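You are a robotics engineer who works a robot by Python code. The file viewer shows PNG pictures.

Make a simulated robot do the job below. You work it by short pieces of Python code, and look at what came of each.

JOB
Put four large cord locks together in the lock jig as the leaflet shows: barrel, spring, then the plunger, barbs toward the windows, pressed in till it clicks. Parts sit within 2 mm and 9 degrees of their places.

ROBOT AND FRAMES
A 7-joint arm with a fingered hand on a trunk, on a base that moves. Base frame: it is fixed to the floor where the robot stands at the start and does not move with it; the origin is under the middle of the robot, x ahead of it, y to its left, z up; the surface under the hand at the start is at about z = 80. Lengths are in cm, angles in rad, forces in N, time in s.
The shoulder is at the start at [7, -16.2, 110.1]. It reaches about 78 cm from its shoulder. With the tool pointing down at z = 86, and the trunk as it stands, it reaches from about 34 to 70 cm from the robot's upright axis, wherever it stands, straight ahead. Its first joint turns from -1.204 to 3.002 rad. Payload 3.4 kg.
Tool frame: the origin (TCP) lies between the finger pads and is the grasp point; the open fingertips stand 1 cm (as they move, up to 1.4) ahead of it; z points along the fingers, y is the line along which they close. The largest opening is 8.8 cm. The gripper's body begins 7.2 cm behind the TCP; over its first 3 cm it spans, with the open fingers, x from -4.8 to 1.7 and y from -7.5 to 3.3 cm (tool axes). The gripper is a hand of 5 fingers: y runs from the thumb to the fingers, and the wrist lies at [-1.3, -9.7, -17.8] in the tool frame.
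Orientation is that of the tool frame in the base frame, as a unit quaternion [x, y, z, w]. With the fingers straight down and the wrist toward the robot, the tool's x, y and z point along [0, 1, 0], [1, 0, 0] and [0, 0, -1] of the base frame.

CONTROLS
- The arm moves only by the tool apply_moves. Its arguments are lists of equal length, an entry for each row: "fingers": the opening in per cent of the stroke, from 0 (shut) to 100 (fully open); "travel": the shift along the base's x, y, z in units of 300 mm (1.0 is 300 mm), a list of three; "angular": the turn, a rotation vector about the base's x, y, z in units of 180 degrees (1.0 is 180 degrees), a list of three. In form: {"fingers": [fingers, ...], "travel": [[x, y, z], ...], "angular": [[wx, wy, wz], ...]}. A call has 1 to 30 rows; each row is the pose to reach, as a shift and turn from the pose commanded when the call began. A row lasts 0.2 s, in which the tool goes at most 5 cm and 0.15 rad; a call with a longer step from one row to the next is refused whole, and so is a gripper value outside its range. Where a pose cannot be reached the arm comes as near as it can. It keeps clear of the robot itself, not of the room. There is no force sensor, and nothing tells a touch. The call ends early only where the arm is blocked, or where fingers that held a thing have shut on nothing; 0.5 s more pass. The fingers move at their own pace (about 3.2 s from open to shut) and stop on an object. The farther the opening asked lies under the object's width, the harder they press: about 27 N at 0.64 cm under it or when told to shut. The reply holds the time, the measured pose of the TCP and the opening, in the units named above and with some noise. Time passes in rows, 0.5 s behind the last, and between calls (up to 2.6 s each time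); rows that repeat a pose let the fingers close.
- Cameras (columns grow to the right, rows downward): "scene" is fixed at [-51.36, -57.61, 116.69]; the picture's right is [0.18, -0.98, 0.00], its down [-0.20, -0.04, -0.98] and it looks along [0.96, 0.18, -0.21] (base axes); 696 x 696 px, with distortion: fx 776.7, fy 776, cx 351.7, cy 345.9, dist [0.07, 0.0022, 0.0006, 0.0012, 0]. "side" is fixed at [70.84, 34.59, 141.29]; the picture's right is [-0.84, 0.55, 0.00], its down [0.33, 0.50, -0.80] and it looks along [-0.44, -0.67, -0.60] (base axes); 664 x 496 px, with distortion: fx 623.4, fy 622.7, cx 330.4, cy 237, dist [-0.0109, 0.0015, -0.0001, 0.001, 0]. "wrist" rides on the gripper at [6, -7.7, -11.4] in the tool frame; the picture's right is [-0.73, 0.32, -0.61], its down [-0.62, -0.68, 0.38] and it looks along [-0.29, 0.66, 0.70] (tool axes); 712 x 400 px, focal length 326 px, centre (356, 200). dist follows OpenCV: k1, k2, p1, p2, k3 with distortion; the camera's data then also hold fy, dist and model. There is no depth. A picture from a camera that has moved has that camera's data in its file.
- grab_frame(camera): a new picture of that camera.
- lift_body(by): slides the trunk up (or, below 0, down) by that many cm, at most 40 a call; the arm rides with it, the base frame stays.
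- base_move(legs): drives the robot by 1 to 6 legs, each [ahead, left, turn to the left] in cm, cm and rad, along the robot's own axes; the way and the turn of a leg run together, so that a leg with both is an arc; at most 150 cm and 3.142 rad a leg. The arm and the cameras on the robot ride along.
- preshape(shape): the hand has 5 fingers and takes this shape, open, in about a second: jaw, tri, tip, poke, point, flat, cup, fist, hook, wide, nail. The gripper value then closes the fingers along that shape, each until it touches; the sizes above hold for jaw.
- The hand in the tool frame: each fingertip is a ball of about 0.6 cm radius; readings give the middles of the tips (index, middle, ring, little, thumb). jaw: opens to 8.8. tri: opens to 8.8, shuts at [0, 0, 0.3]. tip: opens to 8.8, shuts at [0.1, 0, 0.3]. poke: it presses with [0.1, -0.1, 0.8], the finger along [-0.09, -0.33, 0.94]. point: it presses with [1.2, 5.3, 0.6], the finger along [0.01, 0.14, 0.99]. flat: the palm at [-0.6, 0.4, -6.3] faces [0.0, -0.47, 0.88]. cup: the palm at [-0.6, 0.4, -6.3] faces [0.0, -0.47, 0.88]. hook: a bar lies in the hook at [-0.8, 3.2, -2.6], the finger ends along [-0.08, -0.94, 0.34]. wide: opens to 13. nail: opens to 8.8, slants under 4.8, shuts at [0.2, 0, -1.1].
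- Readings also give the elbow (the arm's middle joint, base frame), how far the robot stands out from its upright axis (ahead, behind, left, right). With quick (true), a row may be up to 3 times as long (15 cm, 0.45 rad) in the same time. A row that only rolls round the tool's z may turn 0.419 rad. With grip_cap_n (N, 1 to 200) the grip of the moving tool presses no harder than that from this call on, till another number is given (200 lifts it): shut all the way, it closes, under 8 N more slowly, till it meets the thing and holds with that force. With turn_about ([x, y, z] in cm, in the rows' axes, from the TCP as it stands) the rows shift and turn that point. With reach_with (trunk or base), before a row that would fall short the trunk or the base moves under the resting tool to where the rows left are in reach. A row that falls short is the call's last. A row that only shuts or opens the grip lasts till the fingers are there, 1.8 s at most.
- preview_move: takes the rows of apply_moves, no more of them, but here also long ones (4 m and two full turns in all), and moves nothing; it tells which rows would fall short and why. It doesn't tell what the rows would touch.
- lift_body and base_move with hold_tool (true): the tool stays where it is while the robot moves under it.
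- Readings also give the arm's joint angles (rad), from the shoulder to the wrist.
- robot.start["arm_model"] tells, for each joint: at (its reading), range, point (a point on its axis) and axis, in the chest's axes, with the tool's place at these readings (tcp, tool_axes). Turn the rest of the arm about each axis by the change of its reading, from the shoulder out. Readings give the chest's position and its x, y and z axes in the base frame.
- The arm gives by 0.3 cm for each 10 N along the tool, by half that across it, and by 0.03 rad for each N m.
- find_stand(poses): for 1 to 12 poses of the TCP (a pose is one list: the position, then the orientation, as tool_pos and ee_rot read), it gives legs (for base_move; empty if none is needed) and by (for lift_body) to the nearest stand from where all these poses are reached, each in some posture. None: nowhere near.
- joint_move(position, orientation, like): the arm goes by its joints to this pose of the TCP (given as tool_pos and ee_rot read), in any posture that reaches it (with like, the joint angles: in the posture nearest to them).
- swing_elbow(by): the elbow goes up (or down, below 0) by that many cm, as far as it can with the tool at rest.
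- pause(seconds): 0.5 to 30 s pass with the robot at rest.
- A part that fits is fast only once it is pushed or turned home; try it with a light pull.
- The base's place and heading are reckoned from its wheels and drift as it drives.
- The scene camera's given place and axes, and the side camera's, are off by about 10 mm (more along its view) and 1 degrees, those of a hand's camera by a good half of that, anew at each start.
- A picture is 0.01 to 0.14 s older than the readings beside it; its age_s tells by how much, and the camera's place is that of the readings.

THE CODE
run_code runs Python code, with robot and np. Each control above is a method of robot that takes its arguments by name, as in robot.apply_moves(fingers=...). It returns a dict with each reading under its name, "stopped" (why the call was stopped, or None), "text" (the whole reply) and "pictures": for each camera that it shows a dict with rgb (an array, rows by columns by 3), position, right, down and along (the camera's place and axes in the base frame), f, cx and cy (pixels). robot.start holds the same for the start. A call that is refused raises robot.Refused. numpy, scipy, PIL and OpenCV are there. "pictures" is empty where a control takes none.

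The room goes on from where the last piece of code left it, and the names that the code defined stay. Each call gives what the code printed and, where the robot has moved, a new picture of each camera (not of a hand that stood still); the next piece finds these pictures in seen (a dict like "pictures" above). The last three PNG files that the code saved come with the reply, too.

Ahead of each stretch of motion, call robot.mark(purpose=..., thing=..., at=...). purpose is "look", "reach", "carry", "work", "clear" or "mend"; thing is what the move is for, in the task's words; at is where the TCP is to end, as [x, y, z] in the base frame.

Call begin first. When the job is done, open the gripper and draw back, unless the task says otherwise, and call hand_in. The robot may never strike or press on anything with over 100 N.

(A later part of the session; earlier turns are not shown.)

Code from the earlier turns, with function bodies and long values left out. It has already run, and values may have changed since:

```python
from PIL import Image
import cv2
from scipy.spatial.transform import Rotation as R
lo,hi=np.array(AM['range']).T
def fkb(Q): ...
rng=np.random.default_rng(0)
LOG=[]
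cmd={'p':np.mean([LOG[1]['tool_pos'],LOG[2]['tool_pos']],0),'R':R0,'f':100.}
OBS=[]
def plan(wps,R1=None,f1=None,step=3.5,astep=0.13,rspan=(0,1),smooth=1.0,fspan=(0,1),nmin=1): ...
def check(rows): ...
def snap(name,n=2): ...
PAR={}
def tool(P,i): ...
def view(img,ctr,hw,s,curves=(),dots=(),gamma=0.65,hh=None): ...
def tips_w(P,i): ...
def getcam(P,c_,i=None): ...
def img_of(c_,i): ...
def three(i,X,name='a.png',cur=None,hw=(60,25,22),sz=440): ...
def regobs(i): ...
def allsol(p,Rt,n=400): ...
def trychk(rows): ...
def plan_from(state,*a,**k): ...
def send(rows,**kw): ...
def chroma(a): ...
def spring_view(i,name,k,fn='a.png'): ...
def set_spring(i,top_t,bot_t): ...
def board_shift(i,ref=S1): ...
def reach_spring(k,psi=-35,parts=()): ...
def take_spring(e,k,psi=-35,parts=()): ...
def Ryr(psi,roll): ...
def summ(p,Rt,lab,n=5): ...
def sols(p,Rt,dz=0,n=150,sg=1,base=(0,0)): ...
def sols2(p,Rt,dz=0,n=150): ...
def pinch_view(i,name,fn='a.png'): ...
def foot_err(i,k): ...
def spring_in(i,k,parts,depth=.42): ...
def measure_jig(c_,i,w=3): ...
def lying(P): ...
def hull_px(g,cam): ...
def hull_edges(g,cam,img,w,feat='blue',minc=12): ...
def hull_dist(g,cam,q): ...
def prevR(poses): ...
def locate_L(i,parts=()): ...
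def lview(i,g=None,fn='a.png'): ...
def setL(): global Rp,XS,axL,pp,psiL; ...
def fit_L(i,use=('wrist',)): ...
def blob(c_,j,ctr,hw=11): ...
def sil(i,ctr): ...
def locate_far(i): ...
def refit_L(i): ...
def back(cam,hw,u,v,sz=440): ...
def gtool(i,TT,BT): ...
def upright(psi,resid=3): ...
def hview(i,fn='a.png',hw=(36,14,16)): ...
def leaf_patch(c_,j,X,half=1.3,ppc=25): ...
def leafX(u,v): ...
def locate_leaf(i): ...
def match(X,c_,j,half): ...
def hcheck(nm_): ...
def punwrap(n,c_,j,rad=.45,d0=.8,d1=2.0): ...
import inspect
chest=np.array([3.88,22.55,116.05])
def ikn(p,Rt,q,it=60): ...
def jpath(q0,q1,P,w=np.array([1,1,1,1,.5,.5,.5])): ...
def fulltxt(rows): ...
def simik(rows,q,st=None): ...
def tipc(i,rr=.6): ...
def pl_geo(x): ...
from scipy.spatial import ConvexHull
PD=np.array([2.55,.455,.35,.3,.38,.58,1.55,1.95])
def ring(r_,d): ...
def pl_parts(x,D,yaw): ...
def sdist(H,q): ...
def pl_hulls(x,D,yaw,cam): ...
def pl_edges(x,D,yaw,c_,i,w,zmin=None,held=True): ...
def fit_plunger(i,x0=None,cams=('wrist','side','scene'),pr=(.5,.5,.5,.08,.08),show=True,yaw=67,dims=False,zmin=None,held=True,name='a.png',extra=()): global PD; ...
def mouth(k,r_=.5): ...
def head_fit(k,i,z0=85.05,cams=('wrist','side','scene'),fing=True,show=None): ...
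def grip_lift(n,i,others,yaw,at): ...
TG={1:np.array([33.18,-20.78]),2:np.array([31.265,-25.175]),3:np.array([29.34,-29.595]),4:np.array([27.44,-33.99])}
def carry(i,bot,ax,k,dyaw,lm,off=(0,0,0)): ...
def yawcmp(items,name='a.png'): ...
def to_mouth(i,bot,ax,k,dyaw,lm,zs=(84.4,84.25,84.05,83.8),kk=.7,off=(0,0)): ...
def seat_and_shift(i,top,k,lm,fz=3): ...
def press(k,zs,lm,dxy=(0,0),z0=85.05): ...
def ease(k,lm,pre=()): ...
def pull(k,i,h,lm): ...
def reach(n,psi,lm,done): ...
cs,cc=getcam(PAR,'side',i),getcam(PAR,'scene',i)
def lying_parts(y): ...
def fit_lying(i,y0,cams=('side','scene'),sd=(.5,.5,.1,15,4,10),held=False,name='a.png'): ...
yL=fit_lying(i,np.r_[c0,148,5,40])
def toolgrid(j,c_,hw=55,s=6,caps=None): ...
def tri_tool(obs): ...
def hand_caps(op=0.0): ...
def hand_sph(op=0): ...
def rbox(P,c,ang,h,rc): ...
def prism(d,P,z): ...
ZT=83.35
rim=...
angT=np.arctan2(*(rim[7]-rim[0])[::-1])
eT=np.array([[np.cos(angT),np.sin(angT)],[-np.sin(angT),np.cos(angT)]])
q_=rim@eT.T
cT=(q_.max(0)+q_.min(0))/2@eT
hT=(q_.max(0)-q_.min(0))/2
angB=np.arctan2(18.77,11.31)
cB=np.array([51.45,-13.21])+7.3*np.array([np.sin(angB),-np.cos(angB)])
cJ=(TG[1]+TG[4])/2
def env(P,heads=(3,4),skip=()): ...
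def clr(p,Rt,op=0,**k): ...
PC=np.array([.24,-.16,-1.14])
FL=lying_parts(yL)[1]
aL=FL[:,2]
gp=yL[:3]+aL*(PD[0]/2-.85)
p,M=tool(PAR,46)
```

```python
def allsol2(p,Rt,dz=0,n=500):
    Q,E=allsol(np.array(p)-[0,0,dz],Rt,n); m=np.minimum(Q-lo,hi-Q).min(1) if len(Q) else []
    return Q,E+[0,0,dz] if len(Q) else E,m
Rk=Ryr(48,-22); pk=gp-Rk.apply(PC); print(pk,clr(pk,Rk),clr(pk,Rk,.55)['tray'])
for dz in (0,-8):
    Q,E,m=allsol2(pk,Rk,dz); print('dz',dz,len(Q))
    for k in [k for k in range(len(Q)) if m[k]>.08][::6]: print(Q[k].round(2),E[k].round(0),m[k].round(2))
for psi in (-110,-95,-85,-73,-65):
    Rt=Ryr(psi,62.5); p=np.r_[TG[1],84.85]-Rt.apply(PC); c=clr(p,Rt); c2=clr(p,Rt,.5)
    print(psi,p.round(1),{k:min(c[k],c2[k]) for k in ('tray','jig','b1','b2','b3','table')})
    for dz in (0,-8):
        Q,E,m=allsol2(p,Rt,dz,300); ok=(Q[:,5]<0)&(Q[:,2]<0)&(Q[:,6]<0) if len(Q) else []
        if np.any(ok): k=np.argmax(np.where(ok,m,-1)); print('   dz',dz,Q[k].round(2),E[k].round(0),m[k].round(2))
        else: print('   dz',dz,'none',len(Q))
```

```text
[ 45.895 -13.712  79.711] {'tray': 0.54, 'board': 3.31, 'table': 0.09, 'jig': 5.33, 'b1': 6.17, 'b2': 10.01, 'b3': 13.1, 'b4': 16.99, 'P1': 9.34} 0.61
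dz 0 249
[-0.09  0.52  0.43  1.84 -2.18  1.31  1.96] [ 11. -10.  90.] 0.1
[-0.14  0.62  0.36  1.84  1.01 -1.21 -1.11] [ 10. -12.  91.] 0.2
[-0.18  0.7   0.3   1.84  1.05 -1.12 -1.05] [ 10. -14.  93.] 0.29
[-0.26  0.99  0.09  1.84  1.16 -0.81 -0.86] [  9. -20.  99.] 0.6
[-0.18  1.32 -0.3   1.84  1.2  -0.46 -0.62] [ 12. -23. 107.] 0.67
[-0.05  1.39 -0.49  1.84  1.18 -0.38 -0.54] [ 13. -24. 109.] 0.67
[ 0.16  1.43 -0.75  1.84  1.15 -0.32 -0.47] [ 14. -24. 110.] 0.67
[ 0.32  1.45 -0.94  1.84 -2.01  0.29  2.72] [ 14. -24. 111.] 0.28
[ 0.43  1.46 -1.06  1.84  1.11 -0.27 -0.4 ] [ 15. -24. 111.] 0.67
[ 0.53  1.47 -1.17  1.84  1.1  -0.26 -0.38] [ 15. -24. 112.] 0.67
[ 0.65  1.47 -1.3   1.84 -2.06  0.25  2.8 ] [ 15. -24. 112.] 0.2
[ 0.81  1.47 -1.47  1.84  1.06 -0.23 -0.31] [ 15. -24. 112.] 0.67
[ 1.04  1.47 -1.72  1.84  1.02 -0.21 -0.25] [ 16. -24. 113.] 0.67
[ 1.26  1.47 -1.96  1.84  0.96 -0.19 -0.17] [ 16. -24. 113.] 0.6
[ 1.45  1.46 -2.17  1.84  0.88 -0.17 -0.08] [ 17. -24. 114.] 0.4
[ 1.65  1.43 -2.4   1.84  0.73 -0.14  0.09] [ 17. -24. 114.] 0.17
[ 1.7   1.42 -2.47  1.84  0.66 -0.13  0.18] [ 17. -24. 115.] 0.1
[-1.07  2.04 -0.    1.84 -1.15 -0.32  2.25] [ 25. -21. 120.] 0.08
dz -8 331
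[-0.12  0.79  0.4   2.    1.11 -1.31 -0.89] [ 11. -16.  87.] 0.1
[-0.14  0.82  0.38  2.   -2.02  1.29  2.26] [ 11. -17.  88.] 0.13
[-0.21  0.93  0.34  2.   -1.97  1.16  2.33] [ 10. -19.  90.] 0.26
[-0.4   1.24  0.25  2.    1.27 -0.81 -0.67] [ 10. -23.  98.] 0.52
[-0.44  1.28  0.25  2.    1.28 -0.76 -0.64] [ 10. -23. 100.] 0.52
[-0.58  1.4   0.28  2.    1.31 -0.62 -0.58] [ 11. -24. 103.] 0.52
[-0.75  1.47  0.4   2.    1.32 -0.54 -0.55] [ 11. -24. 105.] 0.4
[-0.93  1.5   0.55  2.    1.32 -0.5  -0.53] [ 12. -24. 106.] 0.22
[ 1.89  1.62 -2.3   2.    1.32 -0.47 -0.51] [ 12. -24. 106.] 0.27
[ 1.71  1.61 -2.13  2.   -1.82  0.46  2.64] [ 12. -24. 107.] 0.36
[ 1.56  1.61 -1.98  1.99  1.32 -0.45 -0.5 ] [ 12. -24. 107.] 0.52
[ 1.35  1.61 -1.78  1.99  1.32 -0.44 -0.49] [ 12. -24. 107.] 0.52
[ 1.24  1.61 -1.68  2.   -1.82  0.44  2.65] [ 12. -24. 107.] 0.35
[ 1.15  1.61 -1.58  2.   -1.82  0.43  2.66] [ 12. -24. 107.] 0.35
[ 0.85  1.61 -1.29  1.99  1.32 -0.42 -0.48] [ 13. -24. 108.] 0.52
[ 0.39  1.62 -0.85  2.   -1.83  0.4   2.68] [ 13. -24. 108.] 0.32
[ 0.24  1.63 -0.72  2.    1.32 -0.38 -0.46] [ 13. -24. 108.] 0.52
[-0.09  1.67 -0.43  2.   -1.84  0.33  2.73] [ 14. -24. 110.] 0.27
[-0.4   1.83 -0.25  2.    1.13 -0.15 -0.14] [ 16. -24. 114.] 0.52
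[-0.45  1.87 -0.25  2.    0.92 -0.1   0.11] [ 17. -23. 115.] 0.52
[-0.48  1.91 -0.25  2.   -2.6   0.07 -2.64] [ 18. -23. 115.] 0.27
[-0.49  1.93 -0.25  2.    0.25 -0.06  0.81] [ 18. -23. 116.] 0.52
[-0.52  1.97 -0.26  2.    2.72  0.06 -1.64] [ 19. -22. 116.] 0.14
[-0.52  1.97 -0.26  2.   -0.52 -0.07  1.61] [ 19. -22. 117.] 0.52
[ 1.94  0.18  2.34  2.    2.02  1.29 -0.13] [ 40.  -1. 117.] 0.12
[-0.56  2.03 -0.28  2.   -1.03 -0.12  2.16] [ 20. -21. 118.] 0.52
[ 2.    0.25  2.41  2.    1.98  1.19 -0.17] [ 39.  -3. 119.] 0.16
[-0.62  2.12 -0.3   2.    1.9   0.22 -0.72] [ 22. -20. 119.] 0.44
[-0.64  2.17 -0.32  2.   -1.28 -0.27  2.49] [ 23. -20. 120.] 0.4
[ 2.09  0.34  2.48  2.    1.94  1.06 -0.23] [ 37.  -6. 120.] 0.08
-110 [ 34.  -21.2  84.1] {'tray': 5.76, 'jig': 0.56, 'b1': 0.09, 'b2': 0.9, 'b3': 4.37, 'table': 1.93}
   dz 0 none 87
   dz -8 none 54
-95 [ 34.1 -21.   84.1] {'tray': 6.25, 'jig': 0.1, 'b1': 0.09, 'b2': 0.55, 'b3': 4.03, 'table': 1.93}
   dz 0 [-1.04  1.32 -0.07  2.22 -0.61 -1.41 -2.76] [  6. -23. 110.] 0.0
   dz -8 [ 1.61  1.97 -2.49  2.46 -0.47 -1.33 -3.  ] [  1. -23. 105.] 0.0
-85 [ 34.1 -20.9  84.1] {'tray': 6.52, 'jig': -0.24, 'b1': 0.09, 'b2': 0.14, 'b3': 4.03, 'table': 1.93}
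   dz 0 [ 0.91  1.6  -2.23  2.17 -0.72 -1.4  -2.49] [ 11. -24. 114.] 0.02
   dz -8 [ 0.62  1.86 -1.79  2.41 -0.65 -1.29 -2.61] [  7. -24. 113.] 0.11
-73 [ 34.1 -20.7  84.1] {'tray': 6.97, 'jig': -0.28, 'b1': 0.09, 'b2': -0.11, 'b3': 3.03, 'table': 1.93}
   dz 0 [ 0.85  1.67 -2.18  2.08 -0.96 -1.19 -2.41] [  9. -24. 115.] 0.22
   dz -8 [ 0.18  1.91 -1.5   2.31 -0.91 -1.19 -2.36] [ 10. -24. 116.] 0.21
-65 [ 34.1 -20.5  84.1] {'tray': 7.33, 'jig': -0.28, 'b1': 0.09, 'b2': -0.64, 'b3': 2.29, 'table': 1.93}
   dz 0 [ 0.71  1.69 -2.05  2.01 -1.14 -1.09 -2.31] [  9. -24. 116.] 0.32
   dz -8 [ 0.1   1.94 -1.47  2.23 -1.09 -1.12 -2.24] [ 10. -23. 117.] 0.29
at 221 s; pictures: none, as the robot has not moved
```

```python
def ikb(p,Rt,l2,h2,dz=0,base=(0,0),n=120):
    ch=chest+[base[0],base[1],dz]; Mt=Rt.as_matrix(); Q=rng.uniform(l2,h2,(n,7))
    for it in range(40):
        a,M,A,Pp=fkb(Q); e=np.c_[p-ch-a,20*R.from_matrix(Mt@M.transpose(0,2,1)).as_rotvec()]
        J=np.concatenate([np.cross(A,a[:,None]-Pp),20*A],2).transpose(0,2,1)
        Q=np.clip(Q+np.clip(np.einsum('nji,nj->ni',J,np.linalg.solve(J@J.transpose(0,2,1)+1*np.eye(6),e[...,None])[...,0]),-.4,.4),l2,h2)
    ok=np.linalg.norm(e,axis=1)<0.1
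    if not ok.any(): return -1,None,None
    m=np.minimum(Q-lo,hi-Q).min(1); m[~ok]=-1; j=np.argmax(m); return round(float(m[j]),2),Q[j].round(2),(Pp[j,3]+ch).round(0)
l2=lo.copy();h2=hi.copy();h2[4]=-1.5;h2[6]=-1.5;l2[1]=.9;h2[2]=.8
l3=lo.copy();h3=hi.copy();h3[5]=0;h3[6]=-1;l3[1]=.9;h3[2]=.5;l3[0]=-.5
Rq=Ryr(-92,61); pq=np.r_[TG[1],85.3]-Rq.apply(PC); print(clr(pq,Rq))
for base in ((0,0),(0,8)):
  for dz in (0,-5,-8,-12):
    print('base',base,'dz',dz,'place',*ikb(pq,Rq,l3,h3,dz,base))
    for psi,ro in ((40,-25),(44,-24),(48,-22)):
        Rt=Ryr(psi,ro); print('    ',psi,*ikb(gp-Rt.apply(PC),Rt,l2,h2,dz,base))
```

```text
{'tray': 6.9, 'board': 12.72, 'table': 2.49, 'jig': 0.45, 'b1': 0.54, 'b2': 0.66, 'b3': 4.49, 'b4': 8.99, 'P1': 25.63}
base (0, 0) dz 0 place -1 None None
     40 0.17 [ 0.5   1.46 -1.16  1.92 -2.69  0.36 -2.82] [ 15. -24. 111.]
     44 0.18 [ 1.19  1.47 -1.91  1.89 -2.66  0.25 -2.82] [ 16. -24. 113.]
     48 0.07 [ 1.72  1.42 -2.49  1.84 -2.53  0.13 -2.91] [ 18. -24. 115.]
base (0, 0) dz -5 place 0.06 [ 1.38  1.83 -2.43  2.39 -0.53 -1.35 -2.82] [  4. -24. 110.]
     40 0.24 [-0.7   1.66  0.08  2.03 -2.62  0.36 -2.75] [ 15. -24. 111.]
     44 0.24 [-0.66  1.73 -0.03  1.99 -2.62  0.24 -2.73] [ 16. -24. 113.]
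     48 0.25 [-0.68  1.82 -0.07  1.95 -2.56  0.1  -2.75] [ 18. -24. 115.]
base (0, 0) dz -8 place 0.04 [ 0.99  1.86 -2.02  2.47 -0.47 -1.36 -2.79] [  5. -24. 110.]
     40 0.28 [-0.34  1.76 -0.27  2.08 -2.58  0.34 -2.69] [ 15. -24. 112.]
     44 0.3 [-0.4   1.82 -0.26  2.04 -2.56  0.22 -2.7 ] [ 16. -24. 113.]
     48 0.3 [-0.48  1.91 -0.24  2.   -2.57  0.07 -2.67] [ 18. -23. 115.]
base (0, 0) dz -12 place -1 None None
     40 0.33 [-0.2   1.91 -0.38  2.13 -2.53  0.29 -2.62] [ 15. -23. 113.]
     44 0.34 [-0.25  1.96 -0.38  2.09 -2.52  0.16 -2.63] [ 16. -22. 114.]
     48 0.33 [-0.33  2.04 -0.37  2.04 -2.46  0.01 -2.67] [ 18. -22. 116.]
base (0, 8) dz 0 place 0.26 [ 1.13  1.72 -2.31  2.01 -0.62 -1.16 -2.48] [  8. -16. 115.]
     40 -1 None None
     44 0.06 [-1.09  1.76  0.22  1.63 -2.46 -0.1  -2.92] [ 18. -16. 117.]
     48 0.08 [-1.08  1.83  0.13  1.57 -2.52 -0.23 -2.82] [ 20. -15. 118.]
base (0, 8) dz -5 place 0.36 [ 1.09  1.89 -2.11  2.15 -0.55 -1.05 -2.65] [  4. -16. 113.]
     40 0.26 [-0.47  1.79 -0.31  1.78 -2.6   0.01 -2.69] [ 16. -16. 115.]
     44 0.28 [-0.56  1.84 -0.28  1.73 -2.57 -0.11 -2.72] [ 17. -16. 116.]
     48 0.27 [-0.66  1.92 -0.26  1.67 -2.52 -0.25 -2.73] [ 19. -15. 117.]
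base (0, 8) dz -8 place 0.29 [ 0.46  1.93 -1.59  2.22 -0.52 -1.12 -2.47] [  7. -15. 115.]
     40 0.3 [-0.33  1.88 -0.45  1.82 -2.53 -0.02 -2.7 ] [ 16. -15. 115.]
     44 0.32 [-0.41  1.93 -0.42  1.78 -2.54 -0.13 -2.68] [ 17. -15. 116.]
     48 0.32 [-0.52  1.99 -0.39  1.72 -2.53 -0.27 -2.68] [ 19. -14. 117.]
base (0, 8) dz -12 place 0.22 [ 0.93  2.08 -1.79  2.3  -0.38 -0.95 -2.77] [  0. -14. 111.]
     40 0.36 [-0.23  2.01 -0.53  1.87 -2.5  -0.07 -2.63] [ 16. -14. 115.]
     44 0.36 [-0.31  2.05 -0.52  1.83 -2.5  -0.19 -2.64] [ 17. -14. 116.]
     48 0.36 [-0.4   2.11 -0.5   1.77 -2.49 -0.33 -2.64] [ 19. -13. 117.]
at 221 s; pictures: none, as the robot has not moved
```

```python
for k in (1,2):
    for psi in (-105,-98,-92,-86,-80,-74):
        Rq=Ryr(psi,60); pq=np.r_[TG[k],85.25]-Rq.apply(PC); c=clr(pq,Rq); c2=clr(pq,Rq,.4)
        print(k,psi,{n:min(c[n],c2[n]) for n in ('jig','b1','b2','b3')},[(b,dz,ikb(pq,Rq,l3,h3,dz,b,60)[0]) for b,dz in (((0,0),0),((0,0),-4),((-5,0),-4),((0,4),-4))])
for b,dz in (((-5,0),-4),((0,4),-4),((0,0),-4)):
    for psi,ro in ((40,-26),(44,-24)):
        Rt=Ryr(psi,ro); print(b,dz,psi,*ikb(gp-Rt.apply(PC),Rt,l2,h2,dz,b))
print([ (k,np.round(PAR[k],2)) for k in PAR if 'j' in k.lower() and not k.startswith('xBJ')])
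```

```text
1 -105 {'jig': 0.84, 'b1': 0.49, 'b2': 1.2, 'b3': 4.38} [((0, 0), 0, -1), ((0, 0), -4, -1), ((-5, 0), -4, -1), ((0, 4), -4, -1)]
1 -98 {'jig': 0.65, 'b1': 0.49, 'b2': 0.91, 'b3': 4.24} [((0, 0), 0, -1), ((0, 0), -4, -1), ((-5, 0), -4, -1), ((0, 4), -4, 0.11)]
1 -92 {'jig': 0.49, 'b1': 0.49, 'b2': 0.65, 'b3': 4.2} [((0, 0), 0, -1), ((0, 0), -4, 0.06), ((-5, 0), -4, 0.04), ((0, 4), -4, 0.22)]
1 -86 {'jig': 0.36, 'b1': 0.49, 'b2': 0.46, 'b3': 4.21} [((0, 0), 0, 0.05), ((0, 0), -4, 0.18), ((-5, 0), -4, 0.18), ((0, 4), -4, 0.3)]
1 -80 {'jig': 0.3, 'b1': 0.49, 'b2': 0.34, 'b3': 3.81} [((0, 0), 0, 0.17), ((0, 0), -4, 0.22), ((-5, 0), -4, 0.27), ((0, 4), -4, 0.35)]
1 -74 {'jig': 0.3, 'b1': 0.49, 'b2': -0.04, 'b3': 3.24} [((0, 0), 0, 0.27), ((0, 0), -4, 0.27), ((-5, 0), -4, 0.32), ((0, 4), -4, 0.4)]
2 -105 {'jig': 0.84, 'b1': 1.07, 'b2': 0.49, 'b3': 0.5} [((0, 0), 0, -1), ((0, 0), -4, 0.0), ((-5, 0), -4, -1), ((0, 4), -4, 0.16)]
2 -98 {'jig': 0.65, 'b1': 1.33, 'b2': 0.49, 'b3': 0.37} [((0, 0), 0, 0.0), ((0, 0), -4, 0.12), ((-5, 0), -4, 0.11), ((0, 4), -4, 0.28)]
2 -92 {'jig': 0.49, 'b1': 1.58, 'b2': 0.49, 'b3': 0.36} [((0, 0), 0, 0.12), ((0, 0), -4, 0.25), ((-5, 0), -4, 0.22), ((0, 4), -4, 0.36)]
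2 -86 {'jig': 0.36, 'b1': 1.86, 'b2': 0.49, 'b3': 0.09} [((0, 0), 0, 0.21), ((0, 0), -4, 0.3), ((-5, 0), -4, 0.32), ((0, 4), -4, 0.43)]
2 -80 {'jig': 0.3, 'b1': 2.16, 'b2': 0.49, 'b3': -0.17} [((0, 0), 0, 0.29), ((0, 0), -4, 0.35), ((-5, 0), -4, 0.39), ((0, 4), -4, 0.49)]
2 -74 {'jig': 0.3, 'b1': 2.47, 'b2': 0.49, 'b3': -0.39} [((0, 0), 0, 0.32), ((0, 0), -4, 0.4), ((-5, 0), -4, 0.44), ((0, 4), -4, 0.55)]
(-5, 0) -4 40 0.24 [ 1.71  1.37 -2.33  1.86 -2.56  0.34 -2.76] [ 14. -23. 111.]
(-5, 0) -4 44 0.05 [-1.1   1.9   0.37  1.81 -2.77  0.16 -2.45] [ 17. -22. 115.]
(0, 4) -4 40 0.23 [-0.54  1.68 -0.15  1.9  -2.62  0.21 -2.77] [ 15. -20. 113.]
(0, 4) -4 44 0.23 [-0.63  1.77 -0.13  1.85 -2.63  0.07 -2.72] [ 16. -20. 115.]
(0, 0) -4 40 0.19 [ 1.63  1.54 -2.24  2.02 -2.62  0.4  -2.82] [ 14. -24. 111.]
(0, 0) -4 44 0.17 [-0.79  1.72  0.09  1.98 -2.69  0.24 -2.67] [ 16. -24. 114.]
[('xjA', array([ 30.7 , -16.72])), ('xjB', array([ 22.72, -34.99])), ('xjC', array([ 29.11, -37.76])), ('xjD', array([ 37.06, -19.47])), ('jbias', array([-0.02]))]
at 221 s; pictures: none, as the robot has not moved
```

```python
JC=np.array([PAR['xj'+c] for c in 'ABCD']); cJ=JC.mean(0)
src=inspect.getsource(env).replace('(10.3,2.9)','(9.97,3.48)'); exec(src)
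p,M=tool(PAR,55); print('check spring pose',clr(p,R.from_matrix(M),heads=()))
gp=yL[:3]+aL*(PD[0]/2-.92); qn=np.array(LOG[-1]['joint angles'])
for psi,ro in ((38,-26),(41,-25),(44,-24)):
    Rk=Ryr(psi,ro); pk=gp-Rk.apply(PC); ph=pk+[.35,-.3,1.7]
    rows=plan([pk+[1.4,-1.4,5.0],ph],Rk,22,step=1.5,astep=0.12,rspan=(0,.8),fspan=(0,.3))
    Rq=Ryr(-80,60); pq=np.r_[TG[1],86.2]-Rq.apply(PC)
    S=simik(rows+[(pk,Rk,22)],qn); print(psi,len(rows),trychk(rows+[(pk,Rk,22)]),clr(pk,Rk)['tray'],min(min(clr(p_,R_,1.0).values()) for p_,R_,_ in rows)); print(S[::3].round(2),S[-1].round(2))
    rows2=plan_from((pk,Rk,0),[pk+[.5,-.5,7],pq+[1,0,4],pq],Rq,0,step=1.5,astep=0.12,rspan=(.22,.85))
    S2=simik(rows2,S[-1],(pk,Rk)); print(len(rows2),min(min(clr(p_,R_).values()) for p_,R_,_ in rows2[3:])); print(S2[::4].round(2),S2[-1].round(2))
```

```text
check spring pose {'tray': 16.5, 'board': 17.46, 'table': 1.98, 'jig': -0.23, 'b1': 6.28, 'b2': 1.88, 'b3': 0.0, 'b4': 0.56, 'P1': 33.34}
38 18 ok 0.42 1.15
[[ 1.3   1.28 -1.68  1.79 -2.42  1.36 -1.32]
 [ 1.29  1.34 -1.73  1.91 -2.57  1.23 -1.51]
 [ 1.28  1.4  -1.77  1.99 -2.7   1.07 -1.73]
 [ 1.27  1.46 -1.81  2.03 -2.79  0.87 -1.98]
 [ 1.27  1.5  -1.85  2.03 -2.8   0.65 -2.29]
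 [ 1.29  1.52 -1.89  1.97 -2.64  0.42 -2.75]
 [ 1.14  1.46 -1.87  1.94 -2.86  0.38 -2.5 ]] [ 1.14  1.46 -1.87  1.94 -2.86  0.38 -2.5 ]
27 0.63
[[ 1.14  1.48 -1.84  1.96 -2.85  0.39 -2.58]
 [ 1.26  1.58 -1.8   2.04 -2.59  0.42 -2.73]
 [ 1.72  1.74 -2.28  2.09 -2.86  0.35 -2.05]
 [ 2.14  2.09 -2.55  2.14 -2.86  0.38 -2.05]
 [ 2.24  2.39 -2.51  2.19 -2.83  0.43 -1.89]
 [ 2.29  2.57 -2.46  2.25 -2.86  0.53 -1.61]
 [ 2.32  2.57 -2.47  2.28 -2.86  0.61 -1.29]] [ 2.33  2.57 -2.5   2.23 -2.86  0.54 -1.34]
41 18 ok 0.57 1.24
[[ 1.3   1.28 -1.68  1.79 -2.42  1.36 -1.32]
 [ 1.29  1.34 -1.73  1.91 -2.57  1.22 -1.52]
 [ 1.28  1.41 -1.77  1.99 -2.7   1.04 -1.75]
 [ 1.27  1.47 -1.81  2.02 -2.78  0.83 -2.01]
 [ 1.28  1.51 -1.84  2.01 -2.75  0.59 -2.36]
 [ 1.3   1.52 -1.9   1.95 -2.5   0.36 -2.91]
 [ 1.17  1.47 -1.89  1.91 -2.83  0.31 -2.63]] [ 1.17  1.47 -1.89  1.91 -2.83  0.31 -2.63]
27 0.63
[[ 1.21  1.48 -1.9   1.93 -2.74  0.32 -2.72]
 [ 1.34  1.59 -1.88  2.02 -2.44  0.36 -2.9 ]
 [ 1.71  1.74 -2.27  2.06 -2.86  0.28 -2.12]
 [ 2.1   2.07 -2.53  2.11 -2.86  0.31 -2.04]
 [ 2.22  2.37 -2.51  2.17 -2.82  0.39 -1.89]
 [ 2.29  2.57 -2.46  2.24 -2.86  0.51 -1.62]
 [ 2.32  2.57 -2.47  2.28 -2.86  0.61 -1.29]] [ 2.33  2.57 -2.5   2.23 -2.86  0.54 -1.34]
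44 19 ok 0.68 1.34
[[ 1.3   1.28 -1.68  1.79 -2.42  1.35 -1.32]
 [ 1.29  1.35 -1.73  1.91 -2.56  1.21 -1.51]
 [ 1.28  1.41 -1.77  1.98 -2.69  1.03 -1.73]
 [ 1.27  1.47 -1.8   2.01 -2.76  0.82 -1.99]
 [ 1.28  1.51 -1.83  2.   -2.73  0.59 -2.33]
 [ 1.3   1.52 -1.88  1.95 -2.48  0.37 -2.87]
 [ 1.43  1.49 -2.1   1.91 -2.49  0.26 -2.97]] [ 1.32  1.46 -2.05  1.89 -2.7   0.24 -2.76]
27 0.63
[[ 1.38  1.48 -2.08  1.9  -2.59  0.26 -2.87]
 [ 1.67  1.59 -2.2   1.99 -2.24  0.33 -3.  ]
 [ 1.89  1.78 -2.4   2.04 -2.63  0.23 -2.45]
 [ 2.14  2.1  -2.53  2.09 -2.67  0.28 -2.25]
 [ 2.26  2.42 -2.5   2.16 -2.65  0.38 -2.1 ]
 [ 2.3   2.57 -2.45  2.24 -2.81  0.5  -1.69]
 [ 2.32  2.57 -2.47  2.28 -2.86  0.62 -1.29]] [ 2.33  2.57 -2.5   2.23 -2.86  0.54 -1.34]
at 221 s; pictures: scene, wrist, side
```

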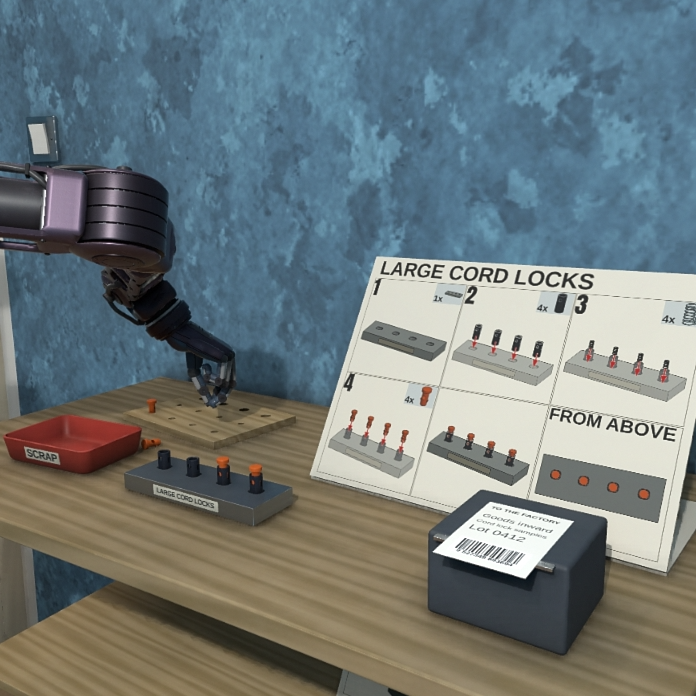

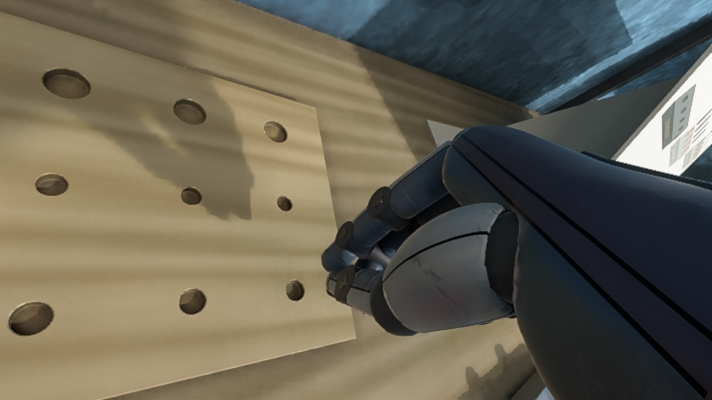

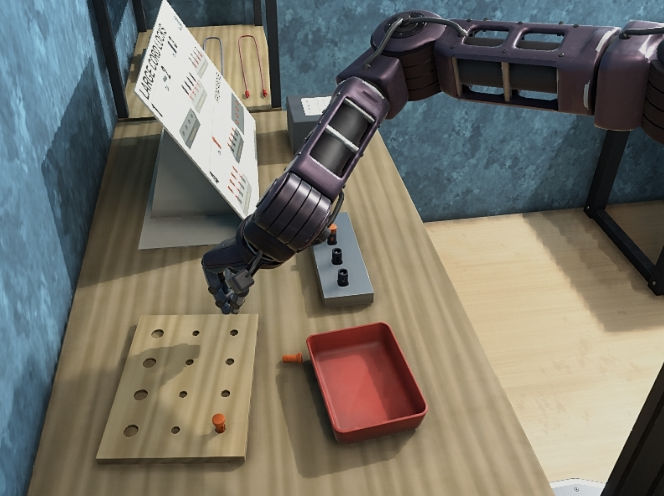

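```python
Rk=Ryr(43,-25); pk=gp-Rk.apply(PC); ph=pk+[.35,-.3,1.7]
rows=plan([pk+[1.4,-1.4,5.0],ph],Rk,22,step=1.5,astep=0.12,rspan=(0,.8),fspan=(0,.3))
pl_=pk+[.8,-.8,7]
S=simik(rows+[(pk,Rk,22),(pl_,Rk,0)],qn); qa=S[-1]; print(S[-3:].round(2),clr(pk,Rk))
Rq=Ryr(-80,60); pq=np.r_[TG[1],88.5]-Rq.apply(PC)
qb,e=ikn(pq,Rq,[1.2,1.7,-2.3,2.2,-.85,-1.25,-2.55]); print(qb,e)
uu=np.linspace(0,1,25); Q=qa+(qb-qa)*uu[:,None]; a,M,A,Pp=fkb(Q); a=a+chest
rws=[(a[k],R.from_matrix(M[k]),0) for k in range(1,25)]; S2=simik(rws,qa,(pl_,Rk))
for k in range(1,25,2): print(a[k].round(1),min(clr(a[k],R.from_matrix(M[k])).values()),Q[k].round(2),S2[k-1].round(2))
```

```text
[[ 1.26  1.5  -1.92  1.92 -2.58  0.29 -2.89]
 [ 1.18  1.47 -1.9   1.9  -2.77  0.28 -2.71]
 [ 1.44  1.58 -1.91  2.   -2.17  0.42 -3.  ]] {'tray': 0.63, 'board': 3.31, 'table': 0.08, 'jig': 5.81, 'b1': 6.9, 'b2': 10.28, 'b3': 13.63, 'b4': 17.7, 'P1': 9.38}
[ 1.151  1.83  -2.299  2.269 -0.747 -1.126 -2.689] 2.1792301433427956e-14
[ 45.8 -12.3  86.4] 3.46 [ 1.43  1.59 -1.93  2.01 -2.11  0.36 -2.99] [ 1.38  1.59 -1.88  2.01 -2.11  0.36 -2.99]
[44.6 -9.7 86.2] 3.18 [ 1.4   1.61 -1.96  2.03 -1.99  0.23 -2.96] [ 1.35  1.61 -1.91  2.03 -1.99  0.22 -2.96]
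[43.6 -7.7 86.5] 3.31 [ 1.38  1.63 -1.99  2.05 -1.87  0.1  -2.94] [ 1.32  1.63 -1.94  2.05 -1.88  0.09 -2.92]
[42.9 -6.4 87.2] 3.75 [ 1.35  1.65 -2.02  2.08 -1.75 -0.03 -2.91] [ 1.33  1.65 -2.    2.08 -1.8  -0.03 -2.86]
[42.5 -5.8 88. ] 4.34 [ 1.33  1.67 -2.06  2.1  -1.64 -0.16 -2.88] [ 1.34  1.67 -2.07  2.1  -1.64 -0.16 -2.88]
[42.2 -5.9 88.8] 4.97 [ 1.31  1.69 -2.09  2.12 -1.52 -0.29 -2.86] [ 1.33  1.7  -2.11  2.12 -1.52 -0.28 -2.86]
[42.  -6.9 89.4] 5.51 [ 1.28  1.72 -2.12  2.14 -1.4  -0.42 -2.83] [ 1.32  1.72 -2.15  2.14 -1.4  -0.41 -2.84]
[41.6 -8.5 89.8] 5.36 [ 1.26  1.74 -2.15  2.17 -1.28 -0.55 -2.81] [ 1.31  1.74 -2.19  2.17 -1.28 -0.54 -2.81]
[ 41.  -10.7  89.8] 5.66 [ 1.23  1.76 -2.19  2.19 -1.16 -0.68 -2.78] [ 1.3   1.77 -2.24  2.19 -1.16 -0.66 -2.79]
[ 39.8 -13.3  89.5] 4.59 [ 1.21  1.78 -2.22  2.21 -1.04 -0.8  -2.75] [ 1.29  1.79 -2.28  2.21 -1.04 -0.78 -2.77]
[ 38.  -16.3  88.9] 2.73 [ 1.19  1.8  -2.25  2.23 -0.92 -0.93 -2.73] [ 1.28  1.82 -2.32  2.24 -0.92 -0.9  -2.75]
[ 35.6 -19.3  88.1] 2.44 [ 1.16  1.82 -2.28  2.26 -0.81 -1.06 -2.7 ] [ 1.28  1.85 -2.37  2.26 -0.8  -1.03 -2.74]
at 221 s; pictures: none, as the robot has not moved
```

```python
robot.mark(purpose='mend',thing='plunger',at=[float(a) for a in pk])
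r=robot.preshape(shape='nail'); cmd['f']=100; r['cmd']=dict(cmd); LOG.append(r)
ph=pk+[.35,-.3,1.9]
rows=plan([pk+[1.6,-1.6,5.6],ph],Rk,21,step=1.3,astep=0.11,rspan=(0,.75),fspan=(0,.15))
print(len(rows),min(min(clr(p_,R_,1.0).values()) for p_,R_,_ in rows))
check(rows); r=send(rows,grip_cap_n=5)
snap('LP hover',4); i=len(OBS)-1; regobs(i)
three(i,yL[:3]+[0,0,1],cur=[q for q in lying_parts(yL)[0][:2]],hw=(90,45,40));
```

```text
21 1.28
t 227.7 stop None cmd [ 46.307 -14.137  81.64 ] err [-0.227  0.047  0.1  ] rot [ 0.005 -0.006  0.   ] gap 1.86 tips [[0.17, 1.57, -1.03], [-0.68, -0.35, -3.99], [0.21, -1.6, -1.08]] q [ 1.49  1.49 -2.17  1.93 -2.67  0.28 -2.79]
85 LP hover tcp from cam - cmd [-0.141  0.007  0.005] [ 0.002 -0.008  0.003]
at 228 s; pictures: scene, wrist, side, a.png
```

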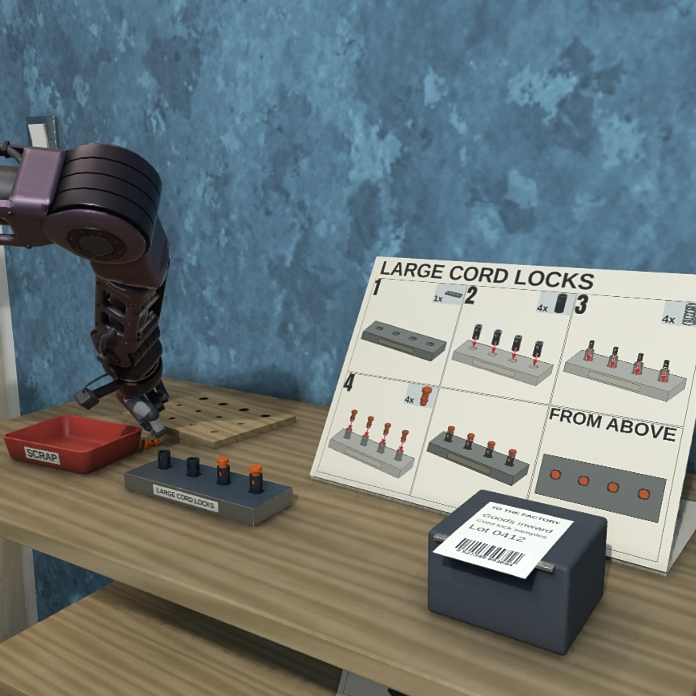

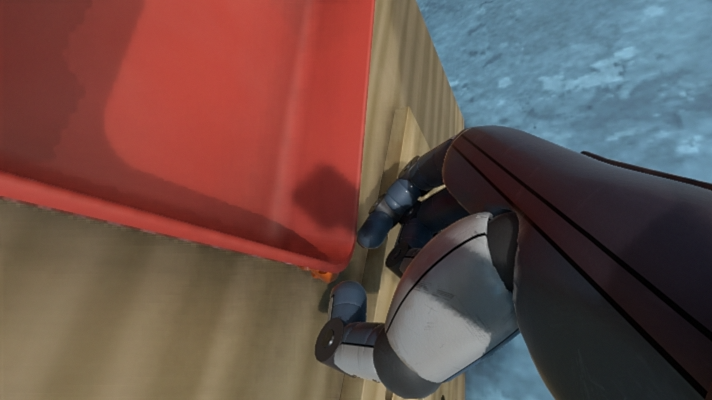

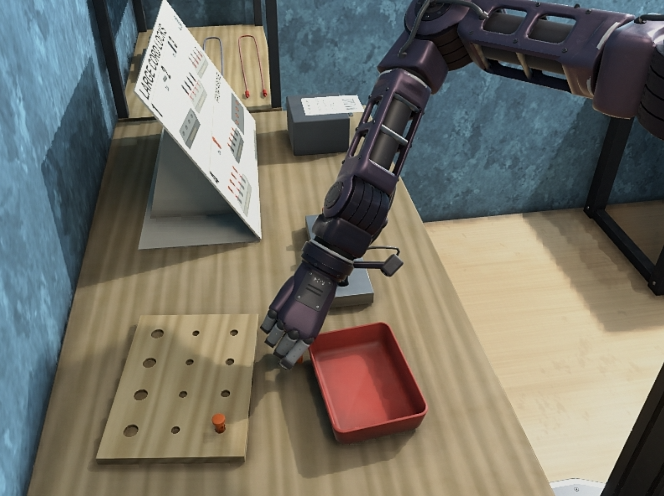

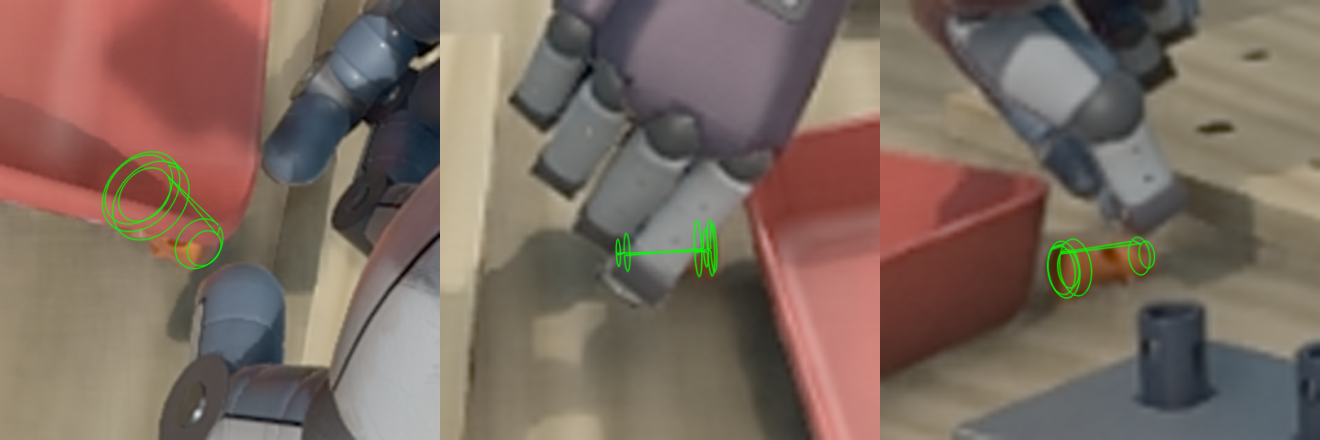

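```python
def rimcurve(z=ZT,rc=.9):
    P=[]
    for sx,sy,a0 in ((1,1,0),(-1,1,90),(-1,-1,180),(1,-1,270)):
        for a_ in np.radians(np.linspace(a0,a0+90,10)): P.append(np.r_[cT+(np.array([sx,sy])*(hT-rc)+rc*np.array([np.cos(a_),np.sin(a_)]))@eT,z])
    return np.array(P)
def lpview(i,y,op,name='a.png'):
    cam=getcam(PAR,'wrist',i); Rm=rimcurve(); Rm=np.vstack([np.linspace(Rm[k],Rm[(k+1)%len(Rm)],8) for k in range(len(Rm))]); Rm=Rm[np.linalg.norm(Rm[:,:2]-[44,-13],axis=1)<8]
    cu=[(lambda H:H.points[H.vertices])(ConvexHull(cam.proj(q))) for q in lying_parts(y)[0]]+[(cam.proj(Rm),(0,255,255))]
    a=np.hstack([view(img_of('wrist',i),(335,265),50,6,cu),view(img_of('wrist',i),(335,265),50,6)])
    b=np.hstack([toolgrid(i,c_,50,6,hand_caps(op)[:10]) for c_ in ('side','scene')])
    Image.fromarray(np.vstack([a,b])).save(name)
lpview(i,yL,.75); p,M=tool(PAR,i); print(p-cmd['p'],tips_w(PAR,i)[[0,2]])
```

```text
[-0.079 -0.024 -0.028] [[ 46.967 -12.66   82.483]
 [ 44.613 -14.784  82.488]]
at 228 s; pictures: a.png
```

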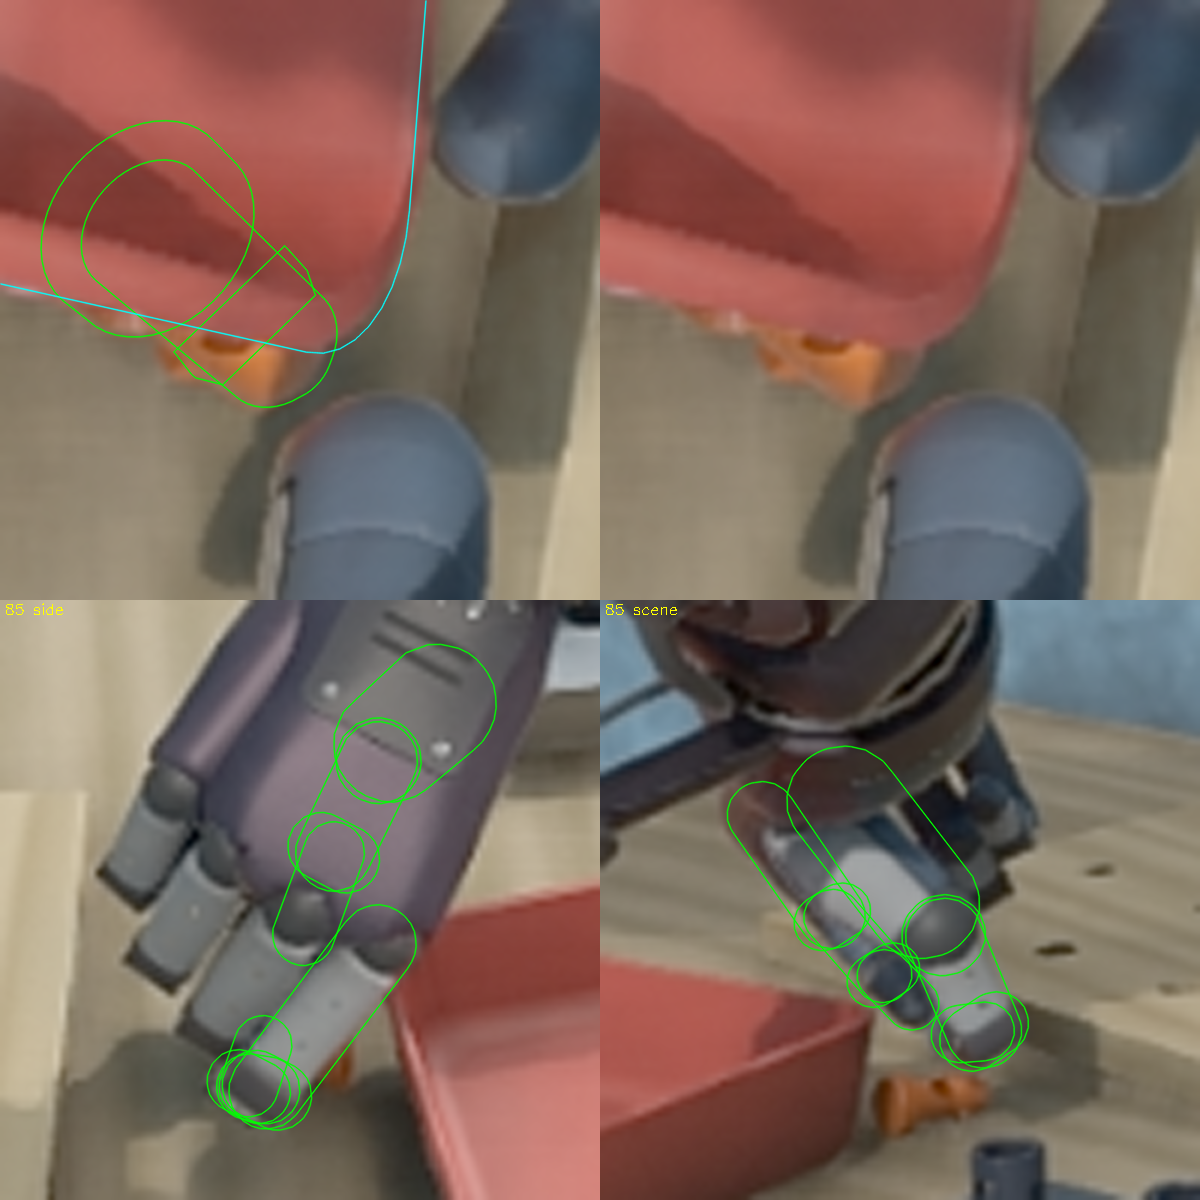

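```python
pt=gp-Rk.apply([.22,-.08,-1.14])-np.array([-.1,0.0,0.05])
rows=[(cmd['p']+(pt-cmd['p'])*np.array([a_,a_,b_]),Rk,21) for a_,b_ in ((.35,.3),(.7,.6),(.95,.85),(1,1))]
check(rows); r=send(rows)
snap('LP down',4); i=len(OBS)-1; regobs(i)
lpview(i,yL,.75); p,M=tool(PAR,i); tw=tips_w(PAR,i)[[0,2]]; print(p-cmd['p'],tw,'depth below head top',(yL[:3]+aL*PD[0]/2-tw)@aL)
```

```text
t 228.8 stop None cmd [ 45.987 -13.878  79.681] err [0.063 0.108 0.109] rot [ 0.005 -0.006  0.   ] gap 1.94 tips [[0.17, 1.56, -1.18], [-0.68, -0.35, -3.99], [0.16, -1.55, -1.23]] q [ 1.32  1.46 -2.06  1.9  -2.88  0.27 -2.59]
86 LP down tcp from cam - cmd [-0.037 -0.123 -0.001] [ 0.002 -0.009  0.003]
[ 0.04  -0.045 -0.028] [[ 46.713 -12.383  80.661]
 [ 44.433 -14.499  80.688]] depth below head top [1.465 0.73 ]
at 229 s; pictures: scene, wrist, side, a.png
```

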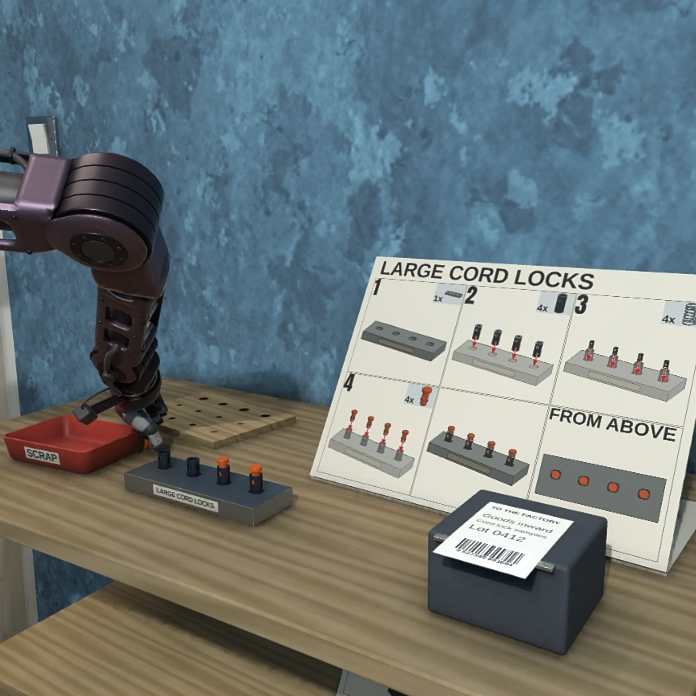

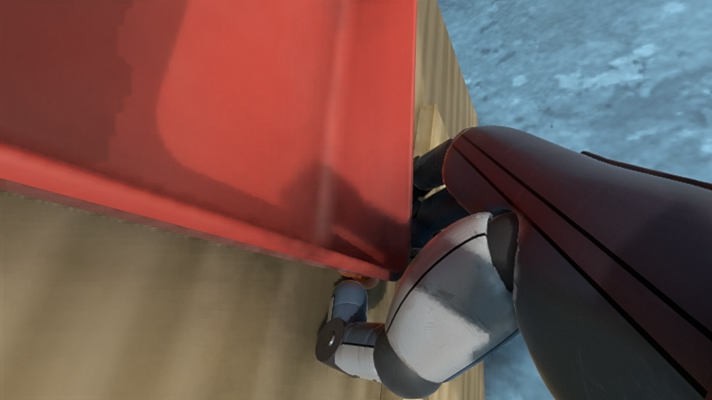

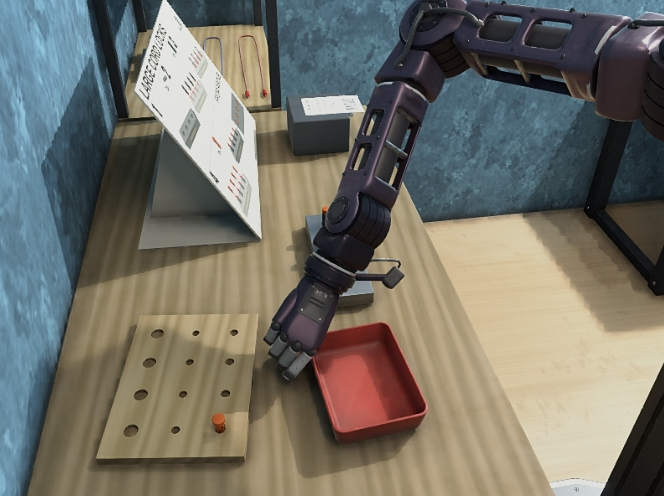

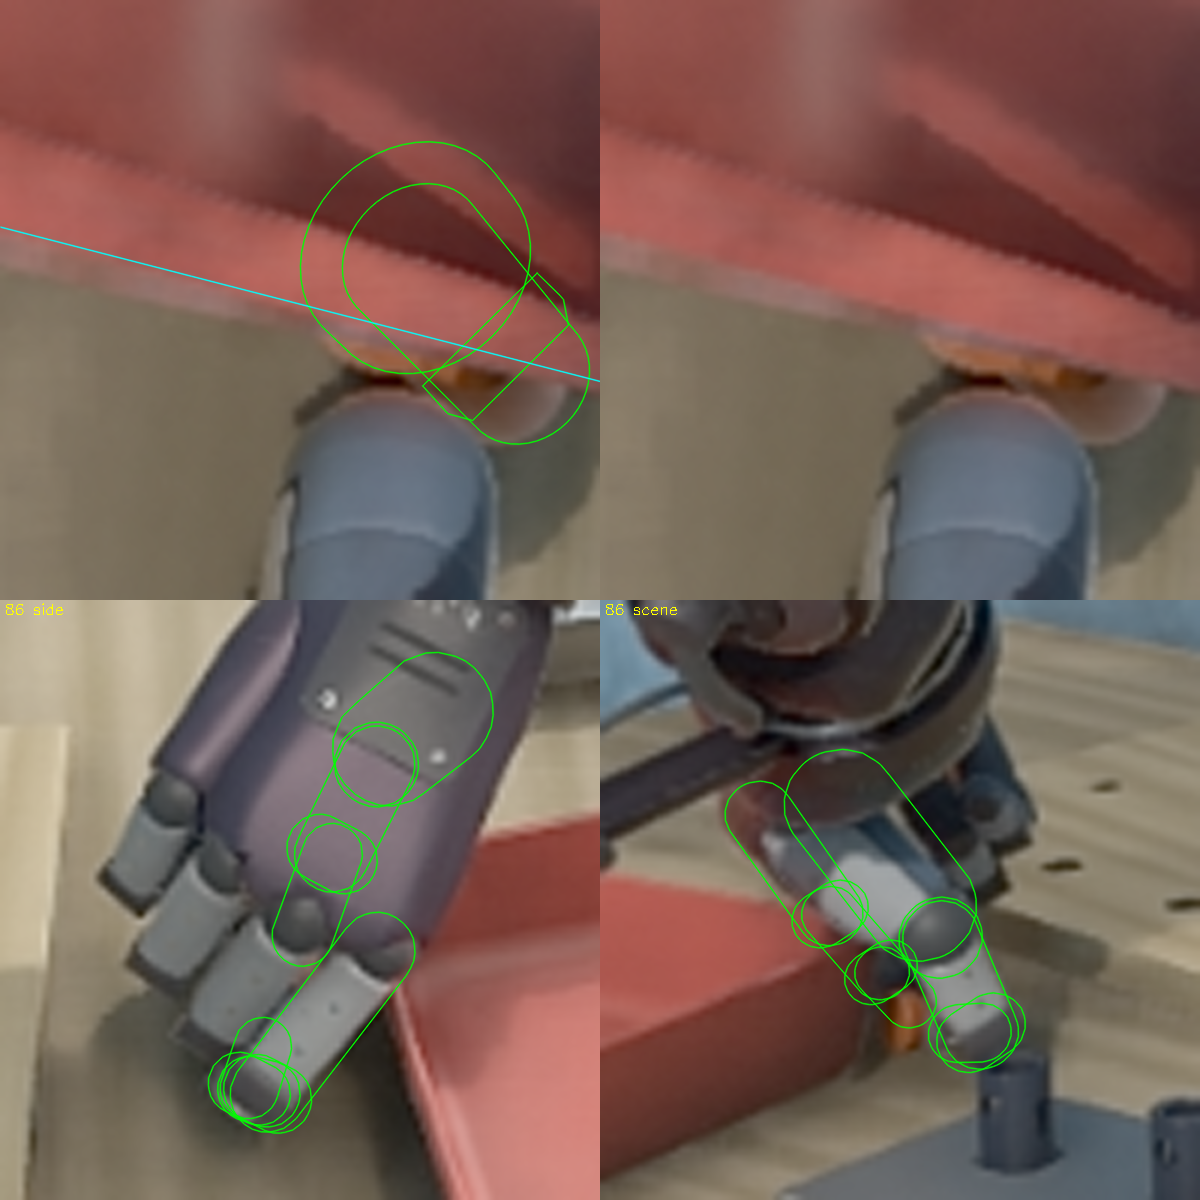

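```python
pt=cmd['p']+np.r_[aL[:2]*.12,-.03]
r=send([(pt,Rk,17),(pt,Rk,0)],grip_cap_n=5)
snap('LP grip',3); i=len(OBS)-1; regobs(i)
lpview(i,yL,.2); p,M=tool(PAR,i); tw=tips_w(PAR,i)[[0,2]]; print(p-cmd['p'],tw,'depth below head top',(yL[:3]+aL*PD[0]/2-tw)@aL)
```

```text
t 229.6 stop None cmd [ 45.887 -13.812  79.651] err [-0.017 -0.018  0.039] rot [ 0.005 -0.006  0.   ] gap 1.35 tips [[0.3, 1.05, -1.22], [-0.73, -0.27, -4.49], [0.26, -1.1, -1.29]] q [ 1.27  1.46 -2.01  1.9  -2.88  0.27 -2.6 ]
87 LP grip tcp from cam - cmd [ 0.105 -0.241  0.004] [ 0.002 -0.009  0.003]
[ 0.058 -0.118 -0.047] [[ 46.167 -12.641  80.589]
 [ 44.601 -14.114  80.653]] depth below head top [1.16  0.662]
at 230 s; pictures: scene, wrist, side, a.png
```

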